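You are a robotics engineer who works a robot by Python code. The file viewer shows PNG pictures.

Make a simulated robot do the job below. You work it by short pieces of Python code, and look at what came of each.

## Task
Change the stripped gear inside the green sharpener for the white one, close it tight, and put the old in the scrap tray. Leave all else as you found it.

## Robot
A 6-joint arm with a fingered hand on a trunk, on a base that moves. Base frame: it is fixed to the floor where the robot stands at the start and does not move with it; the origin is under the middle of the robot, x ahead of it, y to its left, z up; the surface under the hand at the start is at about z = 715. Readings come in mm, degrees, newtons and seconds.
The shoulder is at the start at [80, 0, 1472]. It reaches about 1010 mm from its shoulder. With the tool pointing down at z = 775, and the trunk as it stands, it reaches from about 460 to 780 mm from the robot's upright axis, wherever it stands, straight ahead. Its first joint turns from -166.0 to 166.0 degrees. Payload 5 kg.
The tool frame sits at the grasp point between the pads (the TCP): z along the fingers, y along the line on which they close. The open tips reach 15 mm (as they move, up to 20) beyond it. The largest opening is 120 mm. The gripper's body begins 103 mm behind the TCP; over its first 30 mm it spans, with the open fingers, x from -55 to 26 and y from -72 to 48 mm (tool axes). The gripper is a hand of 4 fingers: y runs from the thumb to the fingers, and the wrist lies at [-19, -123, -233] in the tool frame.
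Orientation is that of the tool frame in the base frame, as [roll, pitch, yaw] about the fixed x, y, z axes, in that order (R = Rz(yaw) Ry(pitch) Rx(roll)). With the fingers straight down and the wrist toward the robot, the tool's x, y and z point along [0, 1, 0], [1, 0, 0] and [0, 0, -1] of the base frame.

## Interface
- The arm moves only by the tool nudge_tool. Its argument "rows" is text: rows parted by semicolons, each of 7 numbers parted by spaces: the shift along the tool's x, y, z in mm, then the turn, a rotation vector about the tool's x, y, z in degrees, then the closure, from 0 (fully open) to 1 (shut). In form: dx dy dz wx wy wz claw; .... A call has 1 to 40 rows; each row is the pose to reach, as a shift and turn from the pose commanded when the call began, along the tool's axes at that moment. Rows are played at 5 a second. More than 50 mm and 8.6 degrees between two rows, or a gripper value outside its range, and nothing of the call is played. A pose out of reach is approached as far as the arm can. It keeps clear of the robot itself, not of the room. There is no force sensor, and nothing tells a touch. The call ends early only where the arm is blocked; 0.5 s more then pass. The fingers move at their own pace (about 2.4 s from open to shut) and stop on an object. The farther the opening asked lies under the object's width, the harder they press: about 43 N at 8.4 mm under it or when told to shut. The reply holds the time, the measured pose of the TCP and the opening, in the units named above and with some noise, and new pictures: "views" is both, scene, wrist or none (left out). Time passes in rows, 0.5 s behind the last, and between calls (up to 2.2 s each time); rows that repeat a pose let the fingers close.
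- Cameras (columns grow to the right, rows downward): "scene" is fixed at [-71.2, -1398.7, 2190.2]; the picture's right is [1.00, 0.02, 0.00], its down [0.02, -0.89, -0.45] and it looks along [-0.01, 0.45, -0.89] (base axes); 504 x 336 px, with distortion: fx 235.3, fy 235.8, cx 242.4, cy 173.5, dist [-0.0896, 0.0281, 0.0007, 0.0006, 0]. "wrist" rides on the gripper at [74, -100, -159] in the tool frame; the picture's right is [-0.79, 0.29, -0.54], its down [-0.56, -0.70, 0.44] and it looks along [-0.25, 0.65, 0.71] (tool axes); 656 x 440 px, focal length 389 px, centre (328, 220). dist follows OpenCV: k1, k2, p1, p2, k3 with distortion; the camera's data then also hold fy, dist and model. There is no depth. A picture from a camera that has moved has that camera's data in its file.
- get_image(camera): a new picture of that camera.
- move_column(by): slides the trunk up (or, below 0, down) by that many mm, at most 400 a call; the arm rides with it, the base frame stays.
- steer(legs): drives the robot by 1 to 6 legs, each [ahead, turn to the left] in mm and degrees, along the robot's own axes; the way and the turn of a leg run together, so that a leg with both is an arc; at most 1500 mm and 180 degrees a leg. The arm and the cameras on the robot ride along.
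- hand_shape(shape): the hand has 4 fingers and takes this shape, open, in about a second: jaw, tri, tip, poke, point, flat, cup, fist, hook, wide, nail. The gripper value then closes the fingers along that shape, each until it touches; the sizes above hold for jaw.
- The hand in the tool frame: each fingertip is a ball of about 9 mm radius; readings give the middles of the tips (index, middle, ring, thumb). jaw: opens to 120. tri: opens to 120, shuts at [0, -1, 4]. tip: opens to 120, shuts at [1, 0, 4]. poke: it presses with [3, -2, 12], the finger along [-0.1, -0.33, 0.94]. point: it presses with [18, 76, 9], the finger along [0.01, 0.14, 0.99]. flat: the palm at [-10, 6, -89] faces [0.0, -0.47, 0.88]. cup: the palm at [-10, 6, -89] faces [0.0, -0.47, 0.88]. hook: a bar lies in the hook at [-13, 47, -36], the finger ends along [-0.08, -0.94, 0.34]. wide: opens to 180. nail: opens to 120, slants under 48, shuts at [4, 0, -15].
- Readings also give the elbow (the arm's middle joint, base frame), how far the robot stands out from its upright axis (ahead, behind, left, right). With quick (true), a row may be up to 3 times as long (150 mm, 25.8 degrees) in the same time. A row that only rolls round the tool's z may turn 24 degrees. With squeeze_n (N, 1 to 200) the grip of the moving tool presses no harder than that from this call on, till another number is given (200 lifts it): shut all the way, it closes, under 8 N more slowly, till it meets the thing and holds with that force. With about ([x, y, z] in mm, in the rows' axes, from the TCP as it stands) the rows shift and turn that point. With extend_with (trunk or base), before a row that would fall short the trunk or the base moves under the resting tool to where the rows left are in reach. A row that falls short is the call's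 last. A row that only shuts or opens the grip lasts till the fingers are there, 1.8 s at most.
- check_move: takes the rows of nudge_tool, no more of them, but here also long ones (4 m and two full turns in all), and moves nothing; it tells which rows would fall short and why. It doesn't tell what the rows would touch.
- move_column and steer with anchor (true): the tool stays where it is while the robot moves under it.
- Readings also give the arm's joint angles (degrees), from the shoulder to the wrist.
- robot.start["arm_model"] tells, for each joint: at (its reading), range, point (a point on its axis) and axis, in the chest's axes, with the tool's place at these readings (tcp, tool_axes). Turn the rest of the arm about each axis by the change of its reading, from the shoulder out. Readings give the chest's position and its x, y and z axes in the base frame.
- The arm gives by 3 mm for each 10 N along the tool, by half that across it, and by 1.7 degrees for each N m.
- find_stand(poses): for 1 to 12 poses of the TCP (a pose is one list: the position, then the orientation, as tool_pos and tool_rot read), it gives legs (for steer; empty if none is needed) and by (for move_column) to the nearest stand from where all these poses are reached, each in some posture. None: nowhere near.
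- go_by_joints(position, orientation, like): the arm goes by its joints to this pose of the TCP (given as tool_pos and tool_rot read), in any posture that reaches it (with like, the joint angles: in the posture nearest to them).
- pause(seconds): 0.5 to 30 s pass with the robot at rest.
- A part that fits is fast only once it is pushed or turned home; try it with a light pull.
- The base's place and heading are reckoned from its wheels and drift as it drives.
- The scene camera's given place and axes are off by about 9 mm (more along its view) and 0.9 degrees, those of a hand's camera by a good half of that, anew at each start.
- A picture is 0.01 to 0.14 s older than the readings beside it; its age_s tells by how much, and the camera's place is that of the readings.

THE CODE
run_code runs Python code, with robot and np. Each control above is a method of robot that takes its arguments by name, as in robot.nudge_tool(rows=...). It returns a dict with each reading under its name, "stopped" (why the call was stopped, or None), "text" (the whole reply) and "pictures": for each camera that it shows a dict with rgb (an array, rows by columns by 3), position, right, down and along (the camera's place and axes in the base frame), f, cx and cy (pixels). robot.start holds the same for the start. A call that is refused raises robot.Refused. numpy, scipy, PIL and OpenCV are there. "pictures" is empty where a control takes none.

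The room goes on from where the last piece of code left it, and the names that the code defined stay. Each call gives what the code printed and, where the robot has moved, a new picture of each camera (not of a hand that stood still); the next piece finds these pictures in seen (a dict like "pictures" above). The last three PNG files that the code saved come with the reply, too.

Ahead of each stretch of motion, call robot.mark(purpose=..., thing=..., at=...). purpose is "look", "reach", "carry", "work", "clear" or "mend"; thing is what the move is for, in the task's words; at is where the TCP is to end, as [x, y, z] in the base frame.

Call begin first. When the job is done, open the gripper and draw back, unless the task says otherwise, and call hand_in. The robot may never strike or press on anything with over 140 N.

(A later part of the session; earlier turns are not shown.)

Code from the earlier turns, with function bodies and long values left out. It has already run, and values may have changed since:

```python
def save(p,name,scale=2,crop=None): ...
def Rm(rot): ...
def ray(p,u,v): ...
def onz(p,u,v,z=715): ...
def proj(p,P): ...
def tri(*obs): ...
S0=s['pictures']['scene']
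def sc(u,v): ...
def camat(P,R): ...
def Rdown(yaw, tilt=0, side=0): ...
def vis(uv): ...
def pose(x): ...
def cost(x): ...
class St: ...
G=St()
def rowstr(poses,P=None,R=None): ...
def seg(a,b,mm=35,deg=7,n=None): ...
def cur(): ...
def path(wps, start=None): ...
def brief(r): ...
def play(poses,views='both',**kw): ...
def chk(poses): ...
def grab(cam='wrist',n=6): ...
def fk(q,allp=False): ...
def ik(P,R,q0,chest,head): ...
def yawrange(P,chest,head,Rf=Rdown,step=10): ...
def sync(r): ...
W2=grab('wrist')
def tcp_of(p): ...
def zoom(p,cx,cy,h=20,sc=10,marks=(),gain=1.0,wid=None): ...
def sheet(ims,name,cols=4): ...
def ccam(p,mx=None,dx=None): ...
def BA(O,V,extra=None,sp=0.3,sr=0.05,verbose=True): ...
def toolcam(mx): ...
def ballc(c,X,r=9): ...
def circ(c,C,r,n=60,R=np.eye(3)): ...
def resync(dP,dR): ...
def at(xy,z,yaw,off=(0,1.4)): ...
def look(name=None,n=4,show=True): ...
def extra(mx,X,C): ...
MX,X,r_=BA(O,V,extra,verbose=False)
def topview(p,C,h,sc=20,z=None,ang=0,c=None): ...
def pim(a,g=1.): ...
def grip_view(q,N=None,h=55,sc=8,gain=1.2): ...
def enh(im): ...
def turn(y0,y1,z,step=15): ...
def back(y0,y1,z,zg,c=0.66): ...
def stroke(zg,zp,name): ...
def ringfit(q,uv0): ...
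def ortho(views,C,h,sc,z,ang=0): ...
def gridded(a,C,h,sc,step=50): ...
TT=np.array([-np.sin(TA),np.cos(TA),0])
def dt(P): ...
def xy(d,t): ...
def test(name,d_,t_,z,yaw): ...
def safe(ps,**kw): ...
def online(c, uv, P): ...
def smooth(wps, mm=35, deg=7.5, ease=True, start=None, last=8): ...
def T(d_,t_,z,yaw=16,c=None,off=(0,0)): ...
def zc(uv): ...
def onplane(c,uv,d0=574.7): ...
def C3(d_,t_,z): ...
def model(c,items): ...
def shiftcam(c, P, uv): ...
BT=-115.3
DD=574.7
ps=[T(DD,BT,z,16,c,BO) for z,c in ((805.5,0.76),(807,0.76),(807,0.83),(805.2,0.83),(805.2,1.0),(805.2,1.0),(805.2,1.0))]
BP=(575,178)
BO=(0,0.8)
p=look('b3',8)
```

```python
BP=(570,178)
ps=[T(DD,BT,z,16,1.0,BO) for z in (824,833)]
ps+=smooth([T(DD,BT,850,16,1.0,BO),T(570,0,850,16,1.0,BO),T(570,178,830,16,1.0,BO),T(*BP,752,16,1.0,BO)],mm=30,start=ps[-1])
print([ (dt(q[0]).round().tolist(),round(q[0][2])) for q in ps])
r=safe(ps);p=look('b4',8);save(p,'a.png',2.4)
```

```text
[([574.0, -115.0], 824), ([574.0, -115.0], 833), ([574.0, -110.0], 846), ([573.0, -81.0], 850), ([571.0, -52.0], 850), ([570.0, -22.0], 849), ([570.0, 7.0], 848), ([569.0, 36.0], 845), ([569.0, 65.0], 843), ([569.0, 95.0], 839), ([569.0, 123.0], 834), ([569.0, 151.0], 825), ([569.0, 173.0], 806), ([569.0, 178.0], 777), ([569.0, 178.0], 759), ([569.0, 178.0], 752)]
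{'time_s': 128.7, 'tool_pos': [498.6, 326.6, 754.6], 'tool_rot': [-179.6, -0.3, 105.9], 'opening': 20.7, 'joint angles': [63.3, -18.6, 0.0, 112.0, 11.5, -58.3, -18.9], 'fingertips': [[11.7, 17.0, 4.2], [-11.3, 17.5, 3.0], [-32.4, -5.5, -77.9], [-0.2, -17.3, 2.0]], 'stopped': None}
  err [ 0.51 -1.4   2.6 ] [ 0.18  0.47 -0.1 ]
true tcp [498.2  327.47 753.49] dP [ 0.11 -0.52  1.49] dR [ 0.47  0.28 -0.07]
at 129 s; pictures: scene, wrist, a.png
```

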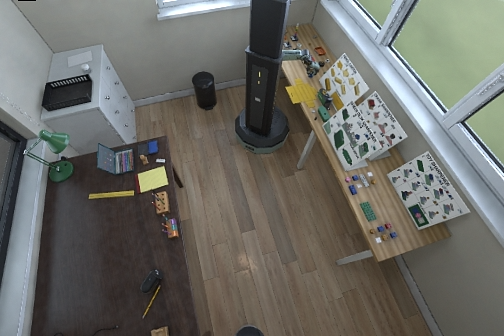

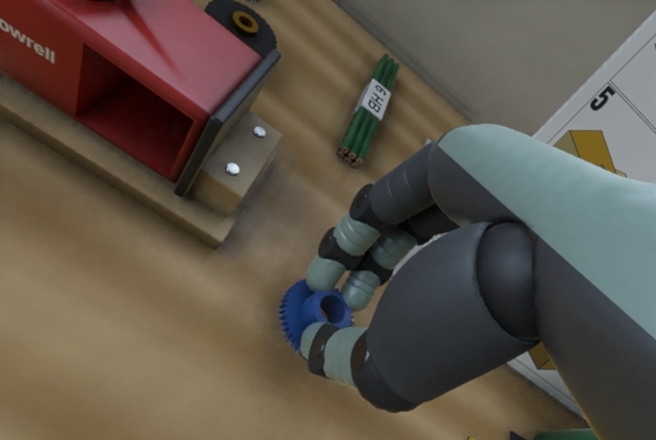

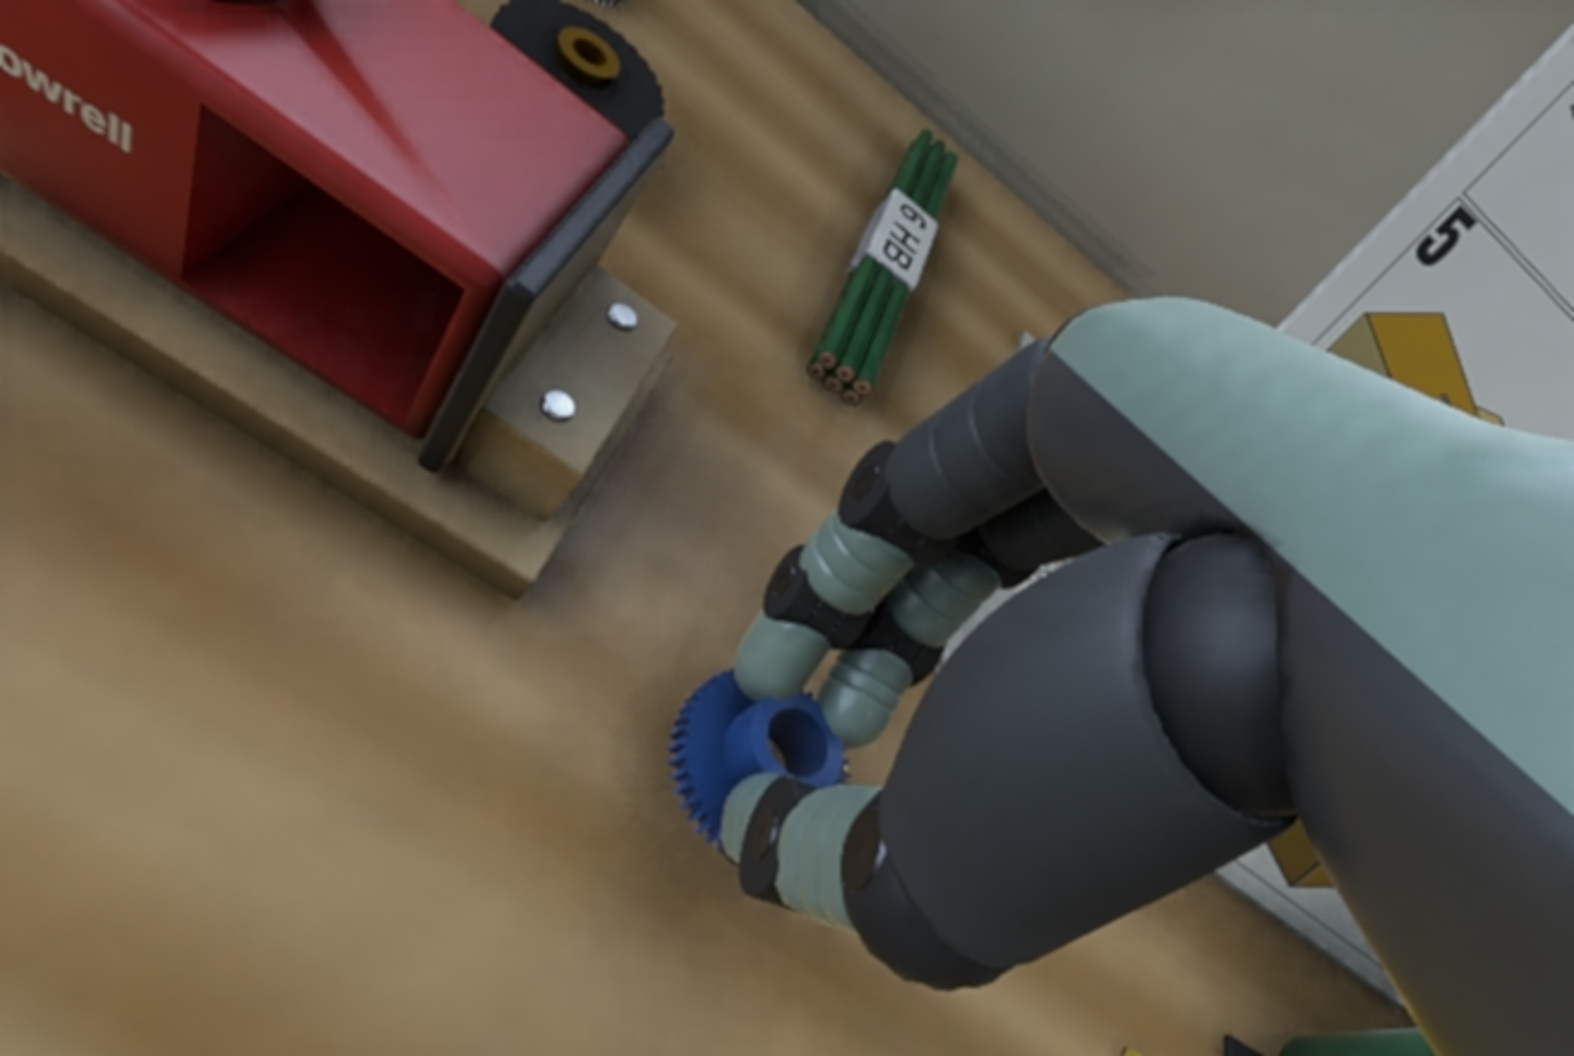

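```python
r=safe([T(*BP,z,16,1.0,BO) for z in (743,737,734)]);p=look('b5',8)
def gv(q,gain=1.3): return zoom(q,320,310,h=55,wid=55,sc=7,gain=gain,marks=[ballc(toolcam(MX),q['ft'][i]) for i in (0,1,3)])
sheet([gv(G.pics['b4']),gv(p)],'a.png')
```

```text
{'time_s': 129.7, 'tool_pos': [498.6, 327.9, 736.4], 'tool_rot': [-179.8, -0.4, 105.9], 'opening': 20.8, 'joint angles': [63.1, -18.5, 0.0, 108.9, 11.8, -55.4, -19.3], 'fingertips': [[11.7, 17.0, 4.2], [-12.3, 17.3, 3.0], [-32.9, -5.6, -77.9], [-0.2, -17.3, 2.0]], 'stopped': None}
  err [ 0.51 -0.1   2.4 ] [ 0.33  0.3  -0.1 ]
true tcp [497.96 327.88 735.39] dP [-0.12 -0.12  1.39] dR [ 0.4   0.3  -0.03]
at 130 s; pictures: scene, wrist, a.png
```

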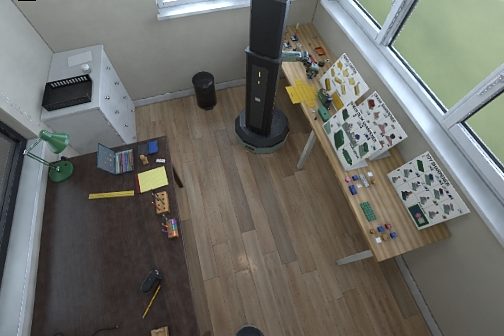

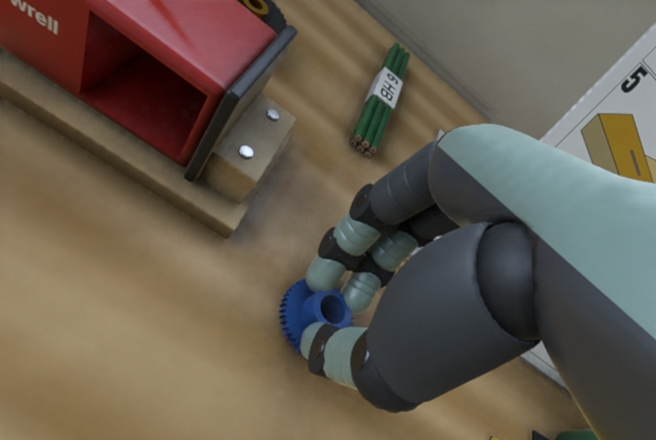

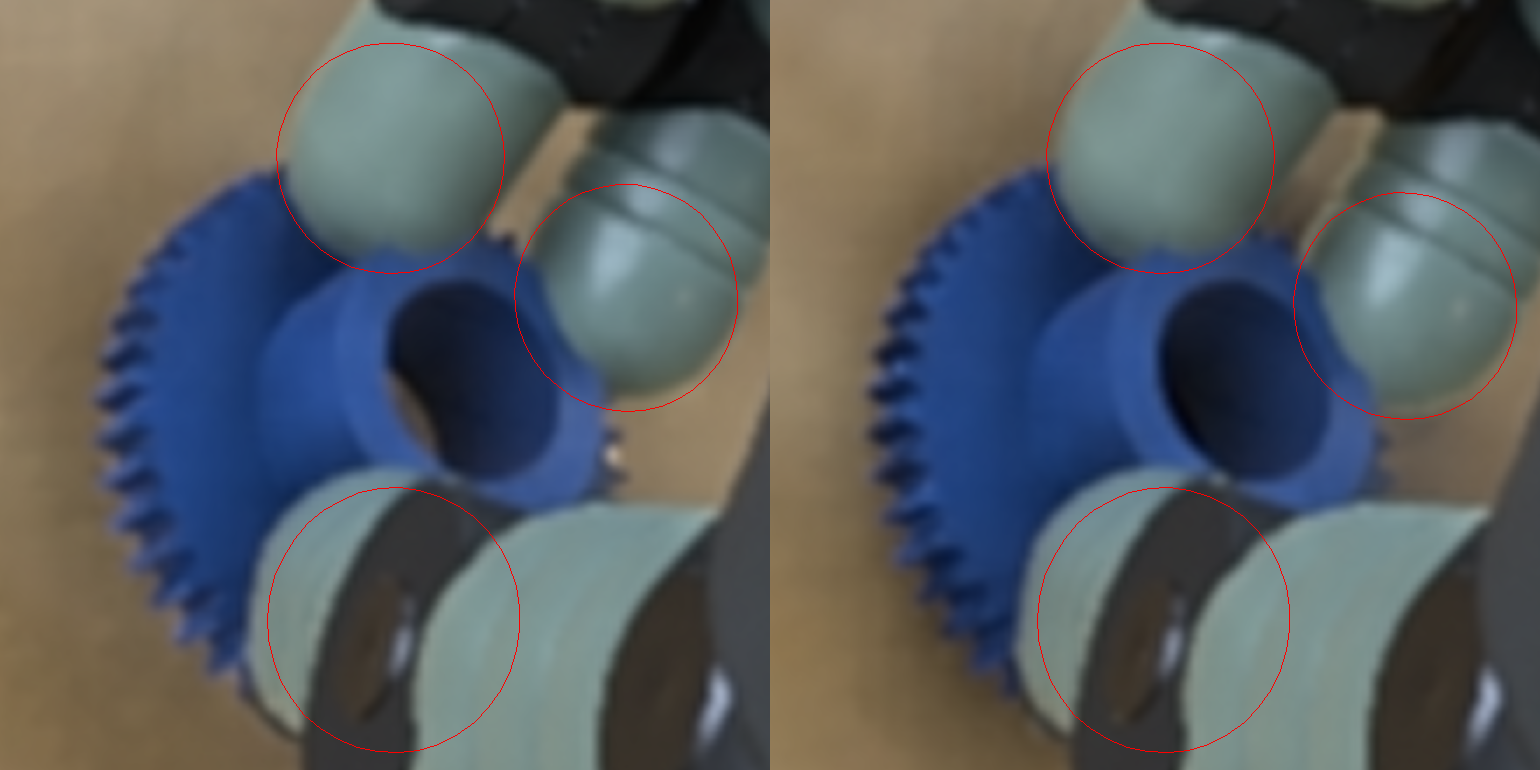

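```python
robot.mark(purpose='clear',thing='blue gear',at=[*xy(*BP),765])
r=safe([T(*BP,733.5,16,1.0,BO),T(*BP,733.5,16,0.74,BO),T(*BP,745,16,0.72,BO),T(*BP,765,16,0.72,BO)]);p=look('b6',8)
PT=-85.3;PO=(0,1.5)
robot.mark(purpose='reach',thing='stripped gear',at=[*xy(DD,PT),799])
ps=smooth([T(570,170,825,16,0.75),T(572,20,845,16,0.78),T(DD,PT,845,16,0.78,PO),T(DD,PT,818,16,0.78,PO)],mm=35)
print([ (dt(q[0]).round().tolist(),round(q[0][2])) for q in ps])
r=safe(ps);p=look('t0',8)
items=[(-115.2,809,6.8),(-85.2,798,9),(-85.2,783.5,20),(-60.2,785,7),(-85.2,801,2)]
sheet([zoom(G.pics['b6'],300,320,h=55,wid=55,sc=7,gain=1.3),zoom(p,315,315,h=55,wid=55,sc=7,gain=1.3,marks=model(ccam(p),items))],'a.png')
```

```text
{'time_s': 131.7, 'tool_pos': [498.9, 329.1, 766.8], 'tool_rot': [-179.8, -0.4, 105.8], 'opening': 33.8, 'joint angles': [62.9, -18.6, 0.0, 114.2, 10.9, -60.4, -17.9], 'fingertips': [[12.4, 25.4, 5.1], [-10.6, 25.7, 4.1], [-33.2, -8.6, -66.6], [-0.4, -26.6, 2.8]], 'stopped': None}
  err [0.81 1.1  1.8 ] [ 0.33  0.3  -0.2 ]
true tcp [497.58 327.27 766.98] dP [-0.51 -0.72  1.98] dR [ 0.36  0.22 -0.17]
[([569.0, 176.0], 782), ([570.0, 162.0], 813), ([570.0, 132.0], 828), ([571.0, 98.0], 835), ([571.0, 64.0], 839), ([572.0, 30.0], 842), ([572.0, -5.0], 844), ([573.0, -39.0], 845), ([573.0, -73.0], 841), ([573.0, -85.0], 827), ([573.0, -85.0], 818)]
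{'time_s': 134.4, 'tool_pos': [575.3, 75.4, 817.1], 'tool_rot': [-179.7, -0.4, 105.8], 'opening': 27.3, 'joint angles': [101.0, 4.8, 0.0, 100.1, 29.3, -82.4, -51.6], 'fingertips': [[11.1, 21.7, 4.5], [-10.9, 22.1, 4.1], [-32.9, -7.6, -65.1], [-0.1, -24.4, 3.9]], 'stopped': None}
  err [ 0.79 -0.6  -0.9 ] [ 0.3  0.4 -0.2]
true tcp [574.34  77.5  817.6 ] dP [-0.17  1.5  -0.4 ] dR [ 0.54  0.34 -0.17]
at 134 s; pictures: scene, wrist, a.png
```

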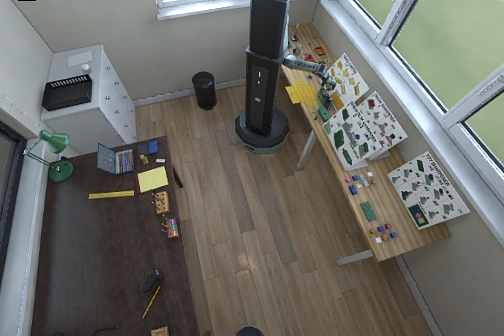

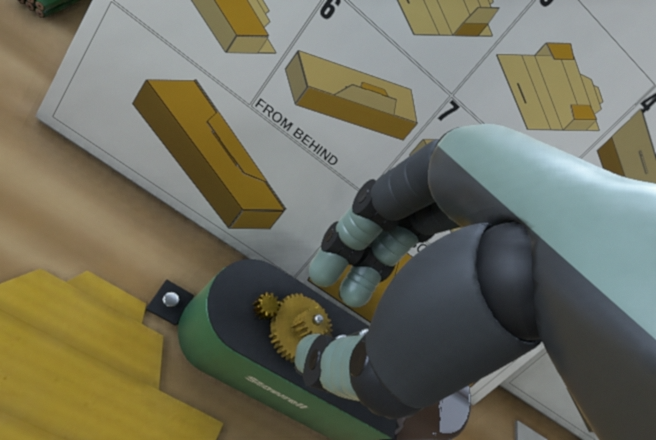

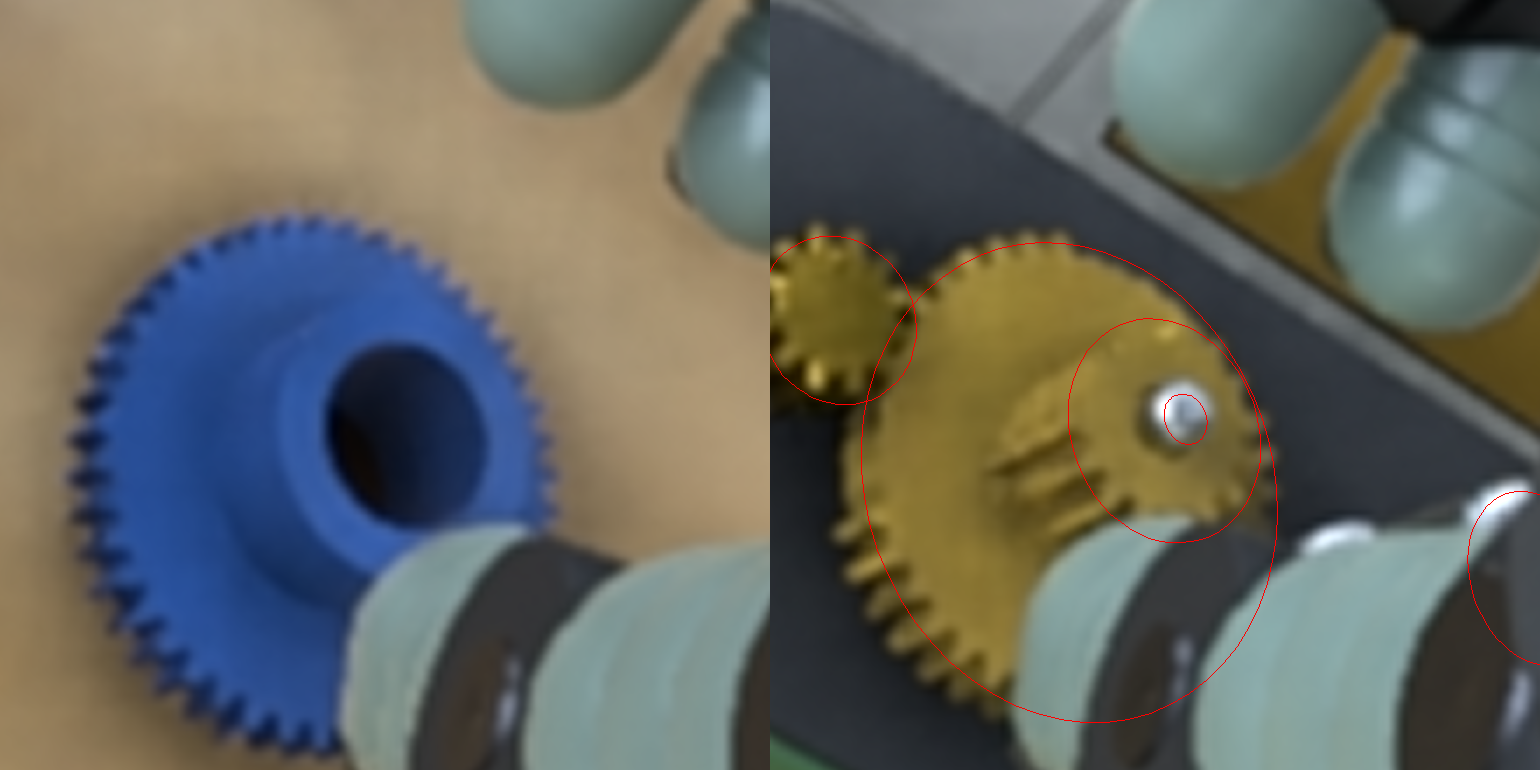

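```python
ps=[T(DD,PT,z,16,c,PO) for z,c in ((809,0.80),(802,0.82),(799,0.84),(799,1.0),(799,1.0),(799,1.0))]
r=safe(ps);p=look('t1',8)
zoom(p,310,300,h=65,wid=90,sc=8,gain=1.3,marks=[ballc(toolcam(MX),p['ft'][i]) for i in (0,1,3)]).save('a.png')
```

```text
{'time_s': 137.0, 'tool_pos': [574.6, 75.8, 798.4], 'tool_rot': [-179.7, -0.3, 105.8], 'opening': 6.6, 'joint angles': [101.0, 4.5, 0.0, 97.4, 29.5, -79.7, -53.2], 'fingertips': [[11.0, 9.8, 5.1], [-11.1, 11.8, 5.0], [-33.2, -7.7, -71.2], [1.1, -14.3, 3.9]], 'stopped': None}
  err [ 0.09 -0.2  -0.6 ] [ 0.21  0.37 -0.2 ]
true tcp [573.97  75.9  798.8 ] dP [-0.53 -0.1  -0.2 ] dR [ 0.36  0.31 -0.12]
at 137 s; pictures: scene, wrist, a.png
```

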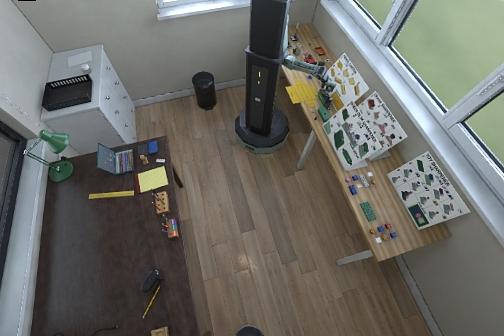

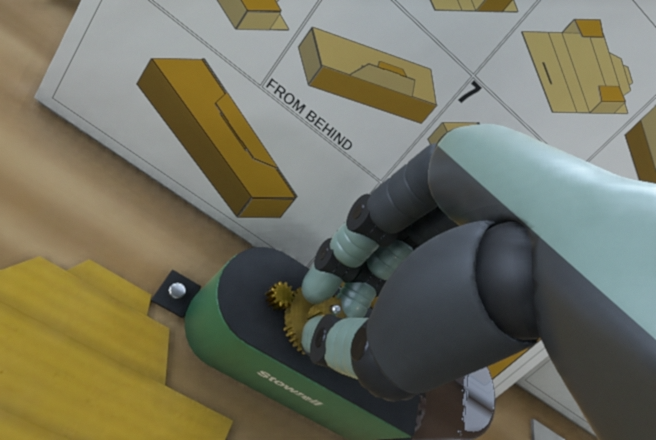

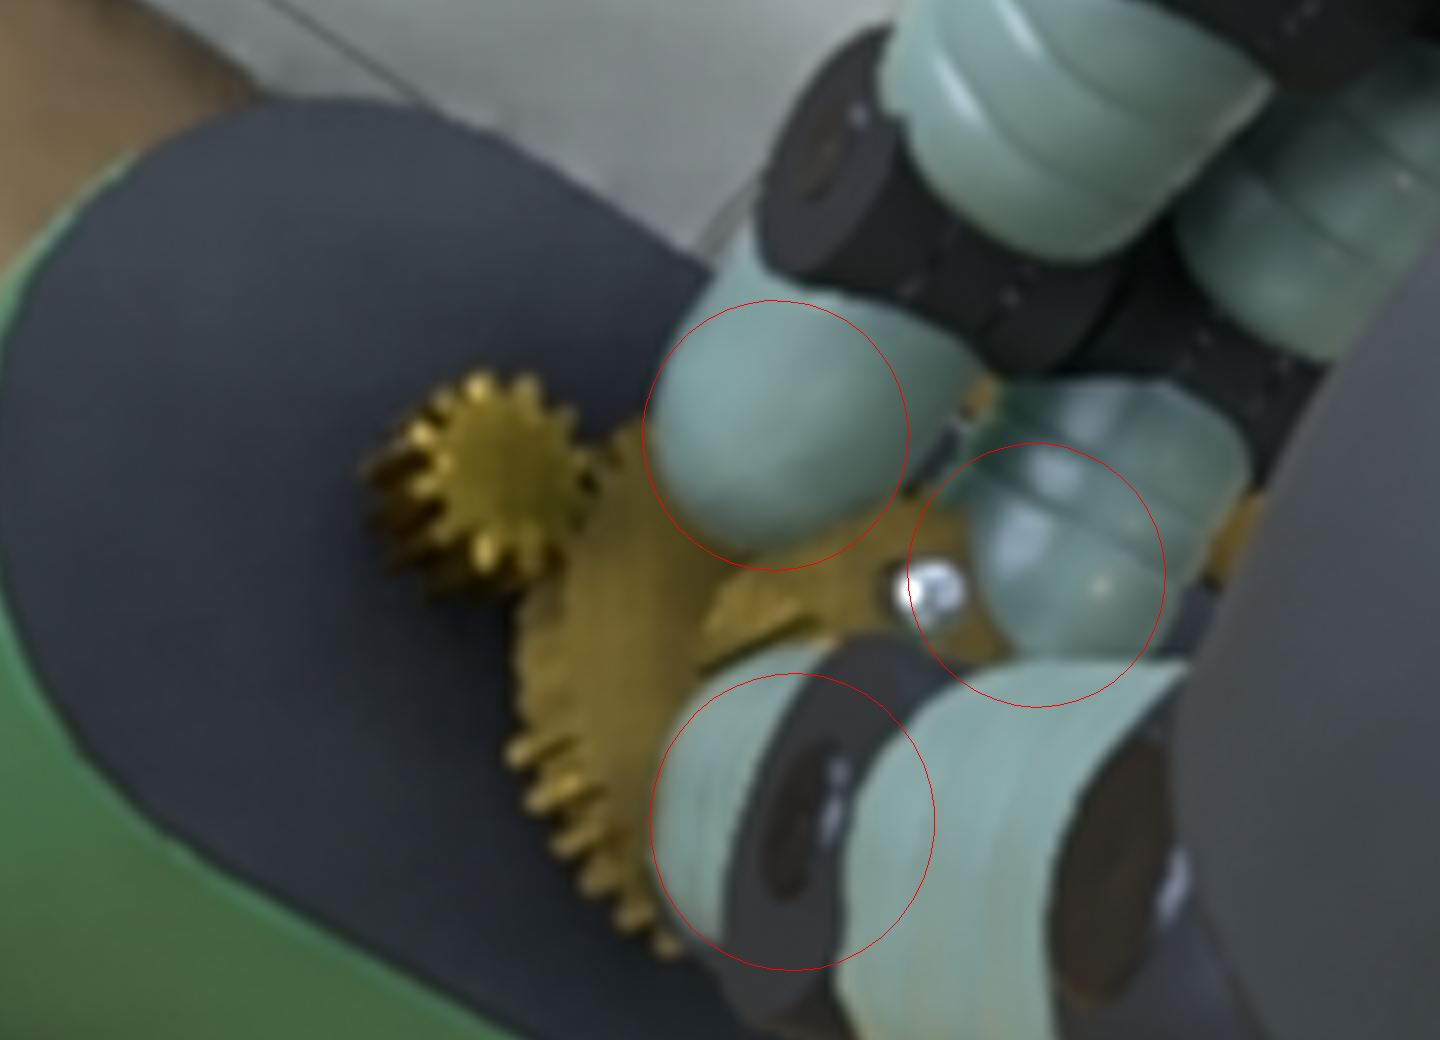

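```python
TR=np.array([649,697.])
robot.mark(purpose='carry',thing='stripped gear (to the scrap tray)',at=[*TR,745])
r=safe([T(DD,PT,z,16,1.0,PO) for z in (801,805,811)]);p=look('t2',8)
zoom(p,310,300,h=65,wid=90,sc=8,gain=1.3).save('a.png')
c=ccam(W2)
print('tray rim',[onz(c,u/2.4,v/2.4,738) for u,v in ((160,243),(290,208),(420,362),(310,425))])
c2=ccam(G.pics['g2'])
print(tri((c,310/2.4,425/2.4),(c2,1066/2.4,140/2.4)),tri((c,290/2.4,208/2.4),(c2,1043/2.4,52/2.4)))
print('white',onz(c,496/2.4,548/2.4,737),dt(onz(c,496/2.4,548/2.4,737)))
print('wall',[dt(onz(c,u/2.4,v/2.4,716)) for u,v in ((220,0),(520,430),(825,830))])
print('black knob',dt(onz(c,422/2.4,685/2.4,742)))
```

```text
{'time_s': 138.2, 'tool_pos': [575.2, 76.0, 811.2], 'tool_rot': [-179.7, -0.3, 105.8], 'opening': 5.4, 'joint angles': [101.0, 4.6, 0.0, 99.3, 29.4, -81.5, -52.2], 'fingertips': [[11.0, 9.8, 5.1], [-11.9, 11.2, 5.1], [-32.9, -5.0, -78.0], [0.8, -13.8, 3.2]], 'stopped': None}
  err [0.69 0.   0.2 ] [ 0.21  0.37 -0.2 ]
true tcp [574.14  73.74 811.64] dP [-0.36 -2.26  0.64] dR [ 0.32  0.31 -0.04]
tray rim [array([593.15, 731.85, 738.  ]), array([660.47, 760.21, 738.  ]), array([697.76, 672.23, 738.  ]), array([627.22, 639.61, 738.  ])]
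(array([668.21, 654.34, 719.85]), [25.4, 25.4]) (array([652.87, 756.47, 738.68]), [5.8, 5.8])
white [697.52 565.19 737.  ] [826.28 351.03]
wall [array([910.27, 690.3 ]), array([909.78, 404.28]), array([928.3 ,  91.85])]
black knob [744.51 316.16]
at 138 s; pictures: scene, wrist, a.png
```

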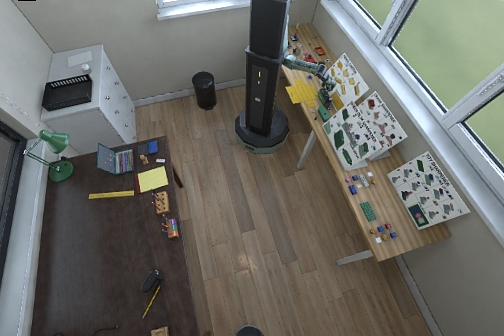

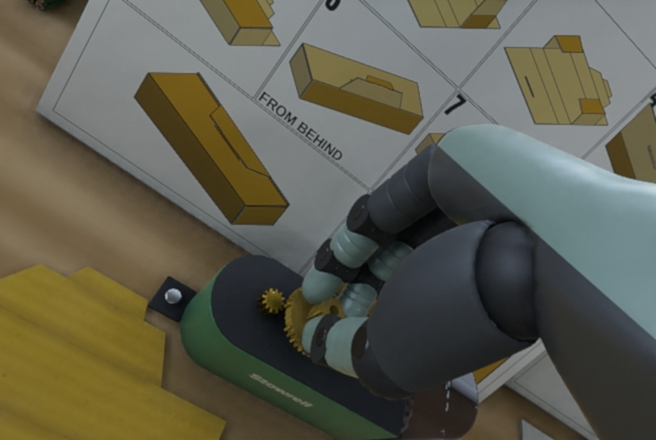

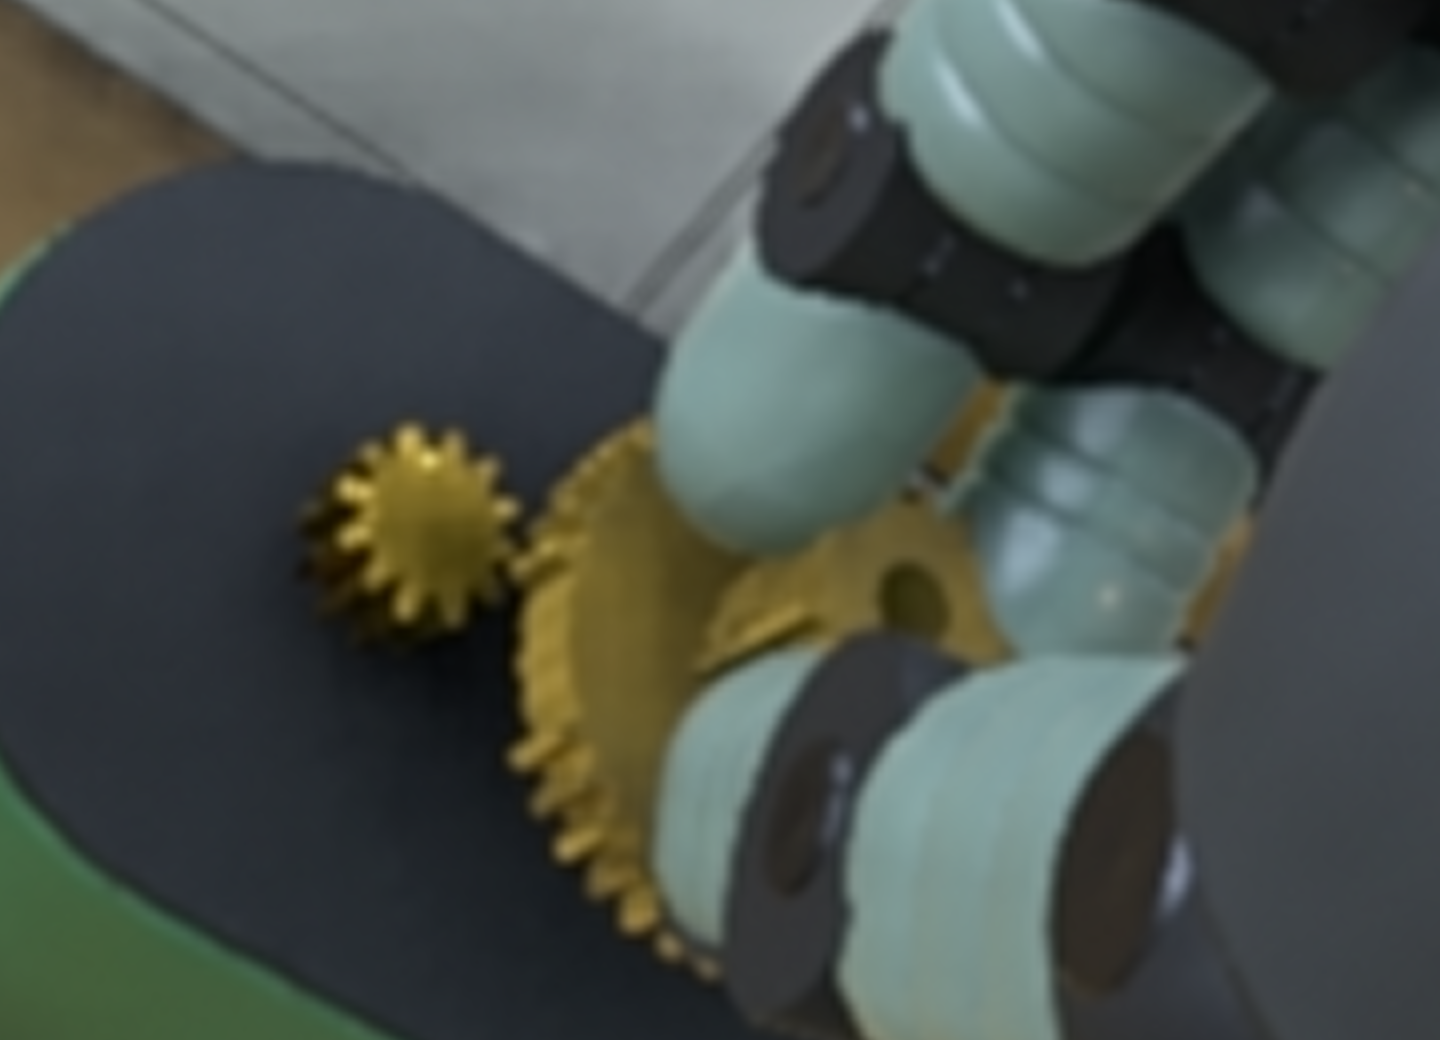

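```python
def planeof(c,a,b):
    o,d1=ray(c,*a);_,d2=ray(c,*b);n=np.cross(d1,d2);return n/np.linalg.norm(n),o
n1,o1=planeof(S0,sc(420,100),sc(900,740));n2,o2=planeof(ccam(W2),(828/2.4,0),(1035/2.4,335/2.4))
for t_ in (350,500):
    P=np.linalg.solve(np.array([n1,n2,TT]),[n1@o1,n2@o2,t_]);print('sill edge',dt(P),P[2])
TD=dt(np.array([645,701.]));print(TD)
ps=[T(DD,PT,z,16,1.0,PO) for z in (820,830)]
ps+=smooth([T(DD,PT,862,16,1.0,PO),T(590,200,875,18,1.0,PO),T(760,330,875,20,1.0,PO),T(TD[0]-8,TD[1]-40,830,22,1.0,PO),T(TD[0]-3,TD[1]-5,795,22,1.0,PO)],mm=38,start=ps[-1])
print([ (dt(q[0]).round().tolist(),round(q[0][2])) for q in ps])
rc=robot.check_move(rows=rowstr(ps));print(rc['text'])
```

```text
sill edge [898.74 350.  ] 1002.2340402114987
sill edge [899.35 500.  ] 1002.5873765189101
[813.24 496.06]
[([573.0, -85.0], 820), ([573.0, -85.0], 830), ([573.0, -82.0], 848), ([575.0, -48.0], 860), ([577.0, -11.0], 864), ([579.0, 27.0], 867), ([581.0, 64.0], 869), ([585.0, 101.0], 870), ([593.0, 138.0], 872), ([605.0, 173.0], 873), ([621.0, 207.0], 874), ([643.0, 237.0], 875), ([670.0, 263.0], 875), ([700.0, 286.0], 874), ([727.0, 312.0], 872), ([751.0, 340.0], 867), ([771.0, 370.0], 860), ([785.0, 403.0], 849), ([796.0, 436.0], 835), ([805.0, 468.0], 817), ([808.0, 484.0], 802), ([809.0, 491.0], 795)]
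every row is in reach
fingertips at the last pose, as now bent (base frame): [[648.0, 709.0, 793.0], [657.0, 688.0, 793.0], [651.0, 662.0, 876.0], [630.0, 690.0, 795.0]]
at 138 s; pictures: scene, wrist
```

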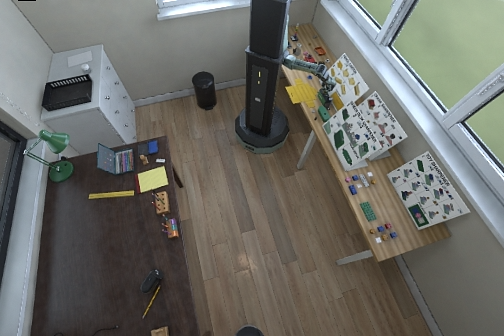

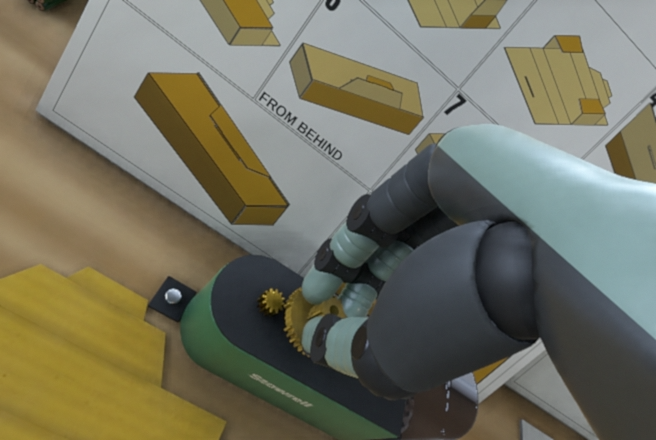

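```python
r=play(ps,views=None);p=look('t3',6);save(p,'a.png',2.4)
```

```text
{'time_s': 143.1, 'tool_pos': [641.4, 694.4, 798.8], 'tool_rot': [-179.8, -0.2, 112.0], 'opening': 6.5, 'joint angles': [21.3, 22.4, 0.0, 72.4, -13.3, -60.2, 22.8], 'fingertips': [[11.3, 10.7, 3.8], [-12.5, 10.1, 3.8], [-32.9, -5.0, -78.0], [1.2, -14.3, 3.3]], 'stopped': None}
  err [-0.7 -0.4  3.8] [0.11 0.26 0.  ]
true tcp [640.52 695.28 798.08] dP [-1.59  0.48  3.08] dR [0.24 0.19 0.18]
at 143 s; pictures: scene, wrist, a.png
```

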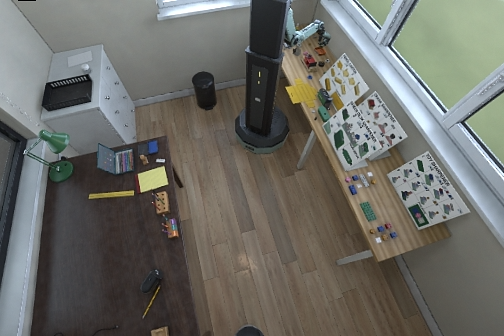

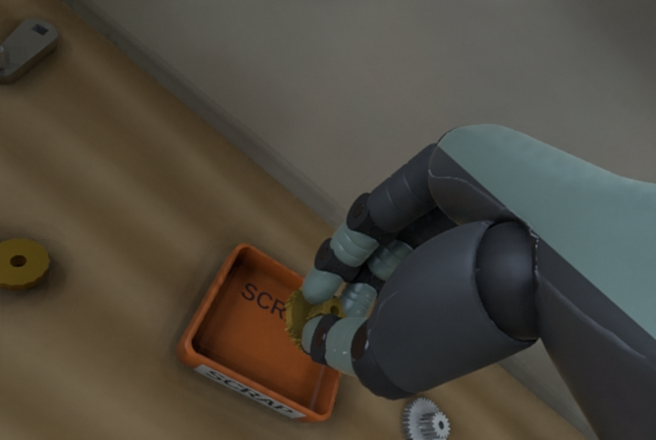

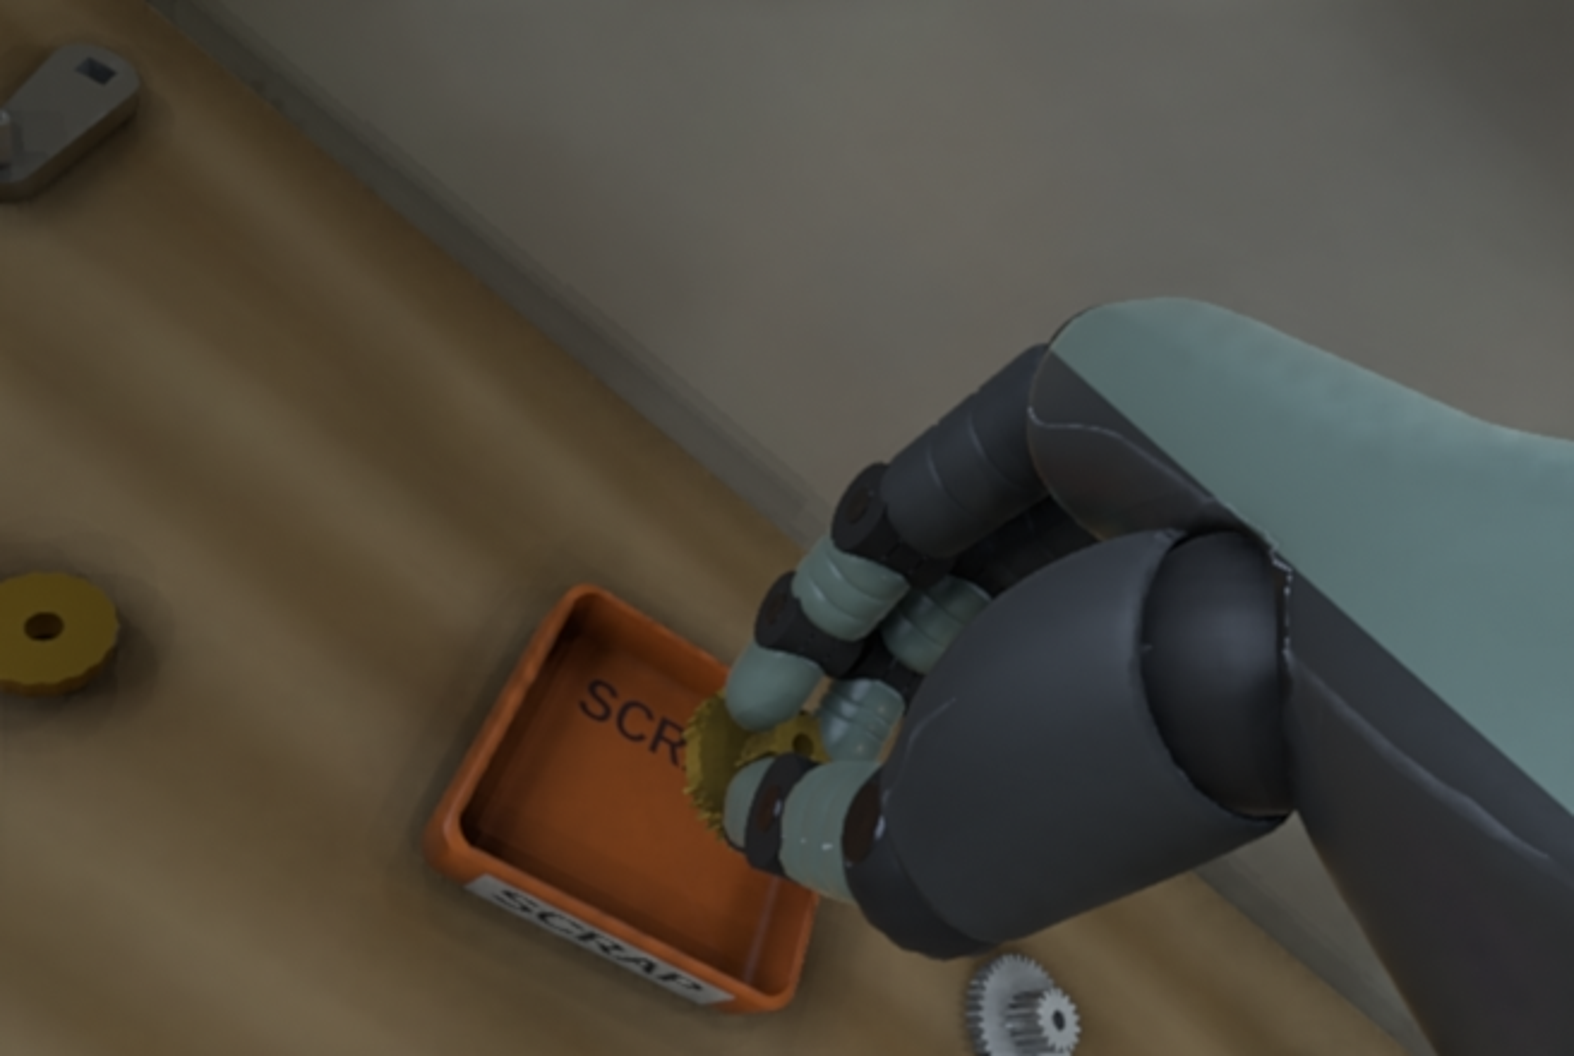

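```python
c=ccam(G.pics['t3']);cw=ccam(W2)
A=tri((c,583/2.4,592/2.4),(cw,288/2.4,212/2.4));B=tri((c,445/2.4,835/2.4),(cw,160/2.4,248/2.4));Cc=tri((c,785/2.4,997/2.4),(cw,311/2.4,422/2.4))
print(A,B,Cc,(A[0]+Cc[0])/2,dt((A[0]+Cc[0])/2))
Wt=tri((c,1058/2.4,1020/2.4),(cw,160+563/12,195+405/12));print(Wt,dt(Wt[0]))
print(dt(onz(c,1058/2.4,1020/2.4,737)),dt(onz(cw,160+563/12,195+405/12,737)))
print('scrap text',tri((c,597/2.4,700/2.4),(cw,279/2.4,280/2.4)))
```

```text
(array([658.82, 757.16, 738.82]), [0.7, 0.7]) (array([591.75, 728.63, 738.82]), [0.2, 0.2]) (array([630.78, 641.59, 737.53]), [1.9, 1.9]) [644.8  699.37 738.17] [812.59 494.55]
(array([699.84, 565.28, 735.01]), [0.5, 0.5]) [828.54 350.48]
[827.97 351.91] [826.23 350.44]
scrap text (array([653.62, 731.17, 717.73]), [0.4, 0.4])
at 143 s; pictures: none, as the robot has not moved
```

```python
TD=(813.5,494.5)
r=safe([T(*TD,z,22,1.0,PO) for z in (780,762,748,740,737)]);p=look('t4',4)
robot.mark(purpose='clear',thing='stripped gear',at=[*xy(*TD),785])
r=safe([T(*TD,737,22,0.85,PO),T(*TD,746,22,0.85,PO),T(*TD,762,22,0.83,PO),T(*TD,782,22,0.80,PO)]);p=look('t5',6)
sheet([zoom(q,300,320,h=110,wid=130,sc=3,gain=1.6) for q in (G.pics['t4'],p)],'a.png')
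```

```text
{'time_s': 144.6, 'tool_pos': [645.0, 699.3, 741.3], 'tool_rot': [-179.9, -0.3, 112.0], 'opening': 4.4, 'joint angles': [21.2, 24.6, 0.0, 59.1, -15.3, -49.4, 26.3], 'fingertips': [[12.6, 9.5, 4.8], [-12.5, 10.1, 3.8], [-32.9, -5.0, -78.0], [1.2, -14.3, 3.3]], 'stopped': None}
  err [0.71 0.29 4.3 ] [0.24 0.21 0.  ]
true tcp [643.8  699.37 739.33] dP [-0.49  0.35  2.33] dR [0.38 0.27 0.02]
{'time_s': 146.7, 'tool_pos': [644.9, 697.7, 786.6], 'tool_rot': [-179.9, -0.3, 112.0], 'opening': 22.0, 'joint angles': [21.2, 23.3, 0.0, 68.8, -13.7, -57.6, 23.8], 'fingertips': [[11.3, 21.2, 4.7], [-10.4, 21.0, 4.5], [-33.6, -7.8, -65.7], [-0.1, -22.0, 4.3]], 'stopped': None}
  err [ 0.61 -1.31  4.6 ] [0.24 0.21 0.  ]
true tcp [644.03 698.69 785.89] dP [-0.27 -0.33  3.89] dR [0.41 0.14 0.14]
at 147 s; pictures: scene, wrist, a.png
```

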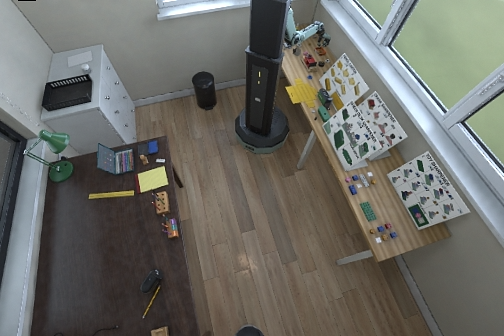

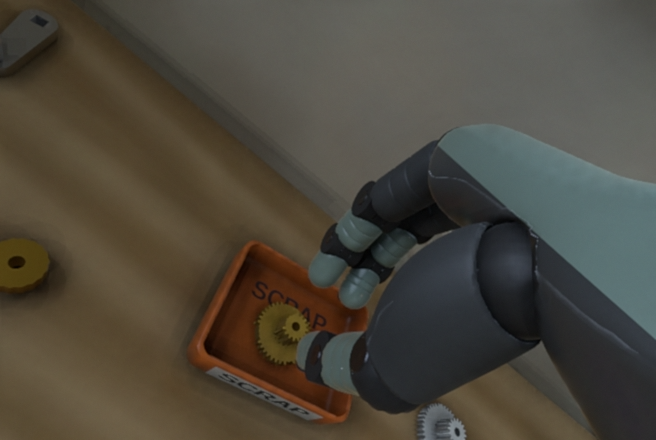

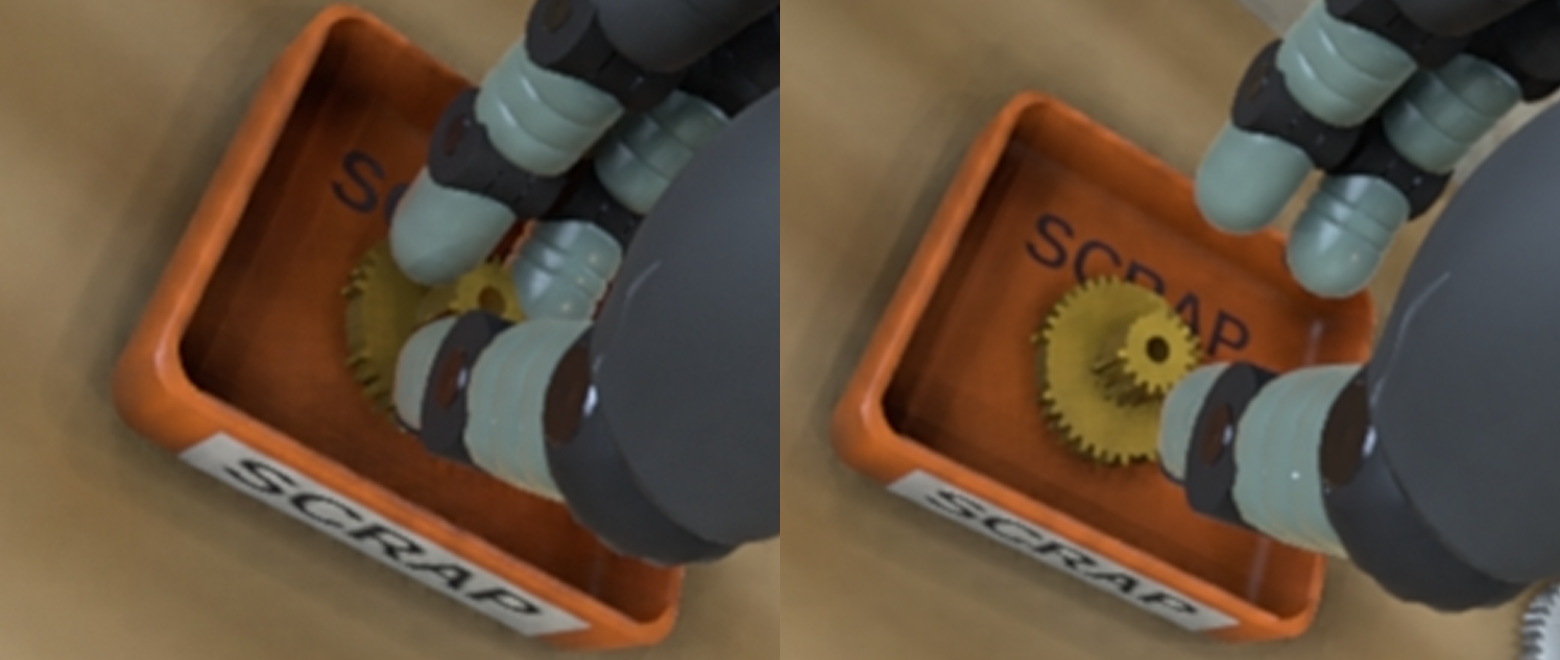

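```python
WD=np.array([828.0,351.0])
robot.mark(purpose='reach',thing='white gear',at=[*xy(*WD),737])
ps=smooth([T(820,420,790,19,0.79,PO),T(*WD,785,16,0.78,PO),T(*WD,760,16,0.78,PO)],mm=30)
r=safe(ps);p=look('w0',12)
c=ccam(p)
zoom(p,305,320,h=50,wid=60,sc=11,gain=1.5,marks=[circ(c,C3(*WD,736.5),9),circ(c,C3(*WD,736.5),2.75),circ(c,C3(*WD,722),20),circ(c,C3(*WD,716),20)]).save('a.png')
```

```text
{'time_s': 148.8, 'tool_pos': [698.4, 564.9, 761.0], 'tool_rot': [-179.8, -0.5, 106.2], 'opening': 24.0, 'joint angles': [35.3, 18.6, 0.0, 71.9, -8.2, -54.5, 14.4], 'fingertips': [[10.9, 21.6, 6.1], [-11.1, 21.7, 4.3], [-33.6, -7.8, -65.7], [0.5, -23.3, 3.4]], 'stopped': None}
  err [ 0.67 -0.32  1.  ] [0.42 0.33 0.2 ]
true tcp [697.45 566.09 761.29] dP [-0.28  0.87  1.29] dR [0.42 0.2  0.23]
at 149 s; pictures: scene, wrist, a.png
```

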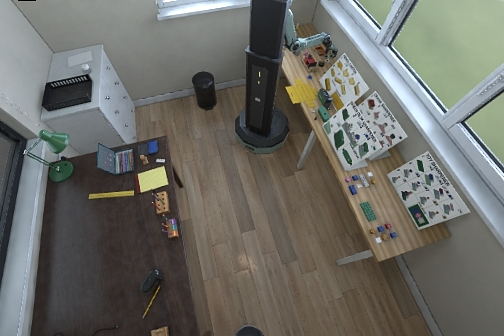

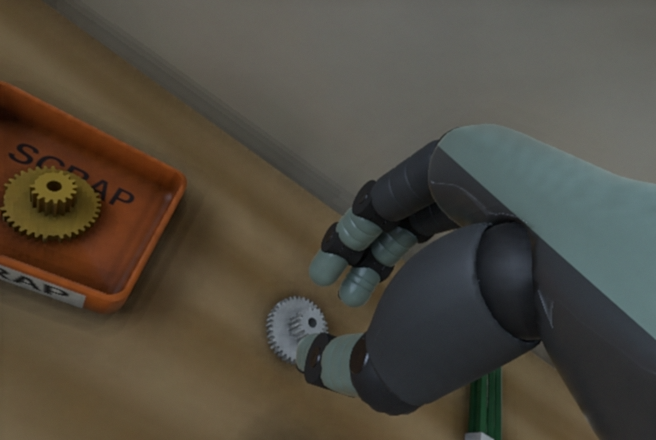

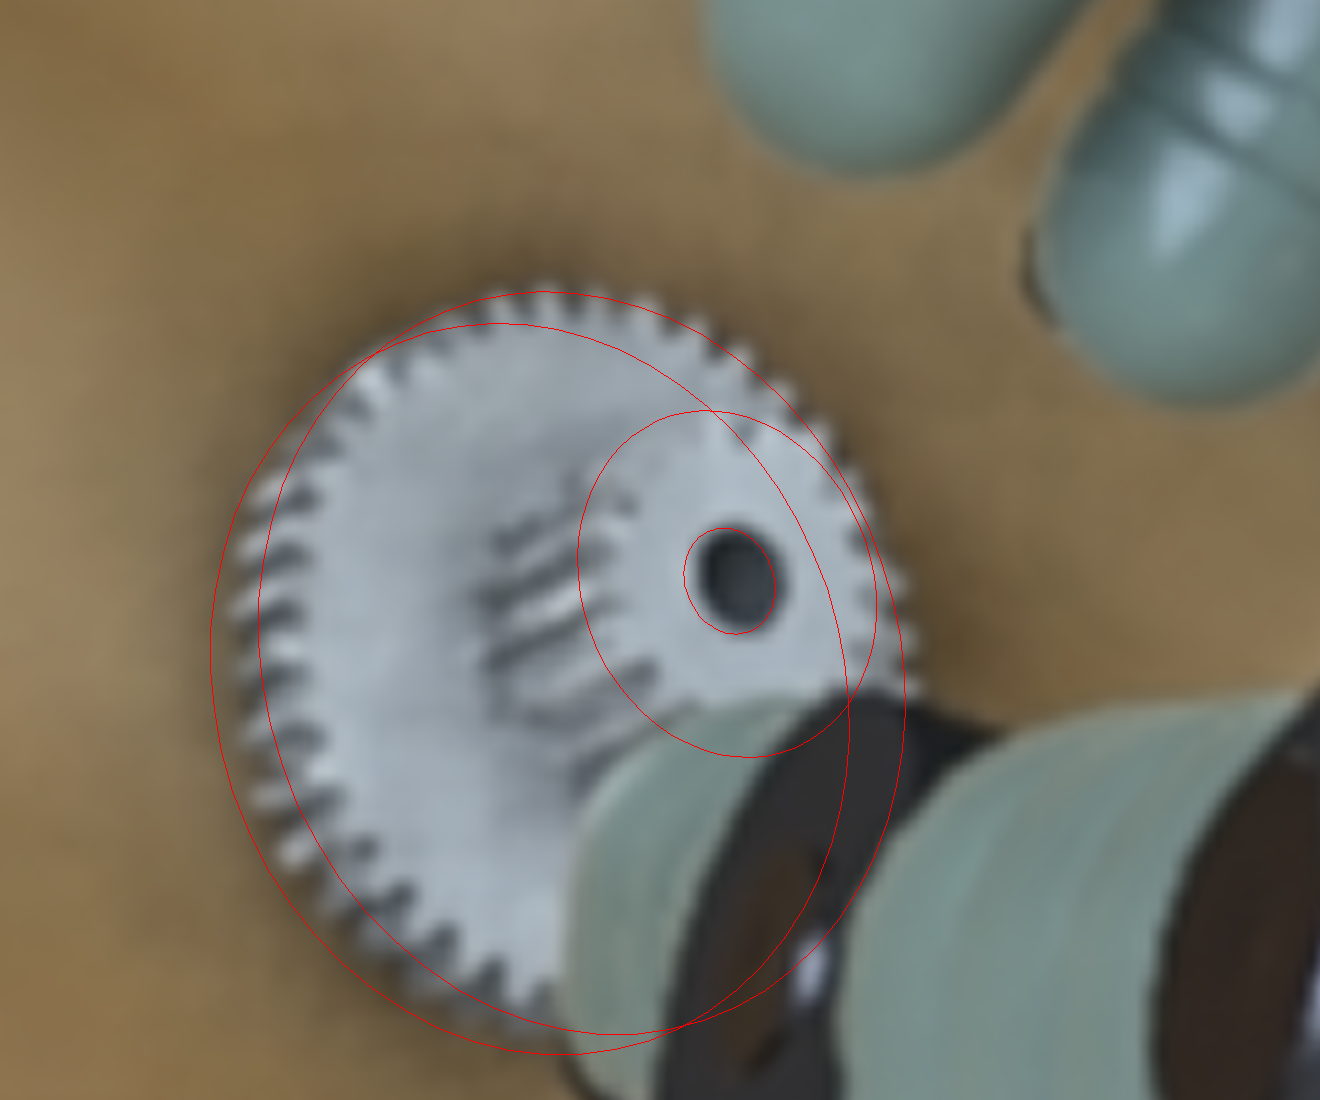

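```python
WD=np.array([828.0,350.7])
ps=[T(*WD,z,16,c,PO) for z,c in ((749,0.80),(740,0.82),(735.7,0.84),(735.7,1.0),(735.7,1.0),(735.7,1.0))]
r=safe(ps);p=look('w1',10)
sheet([gv(G.pics['t2']),gv(p,1.7)],'a.png')
```

```text
{'time_s': 151.1, 'tool_pos': [697.9, 565.4, 737.1], 'tool_rot': [-179.9, -0.2, 106.2], 'opening': 6.9, 'joint angles': [35.2, 19.0, 0.0, 67.3, -8.8, -50.3, 15.3], 'fingertips': [[12.6, 7.3, 3.8], [-12.1, 10.8, 5.2], [-33.3, -8.2, -70.9], [-1.4, -13.9, 3.4]], 'stopped': None}
  err [0.08 0.47 1.4 ] [0.16 0.15 0.2 ]
true tcp [697.69 564.66 738.24] dP [-0.13 -0.27  2.54] dR [0.45 0.16 0.28]
at 151 s; pictures: scene, wrist, a.png
```

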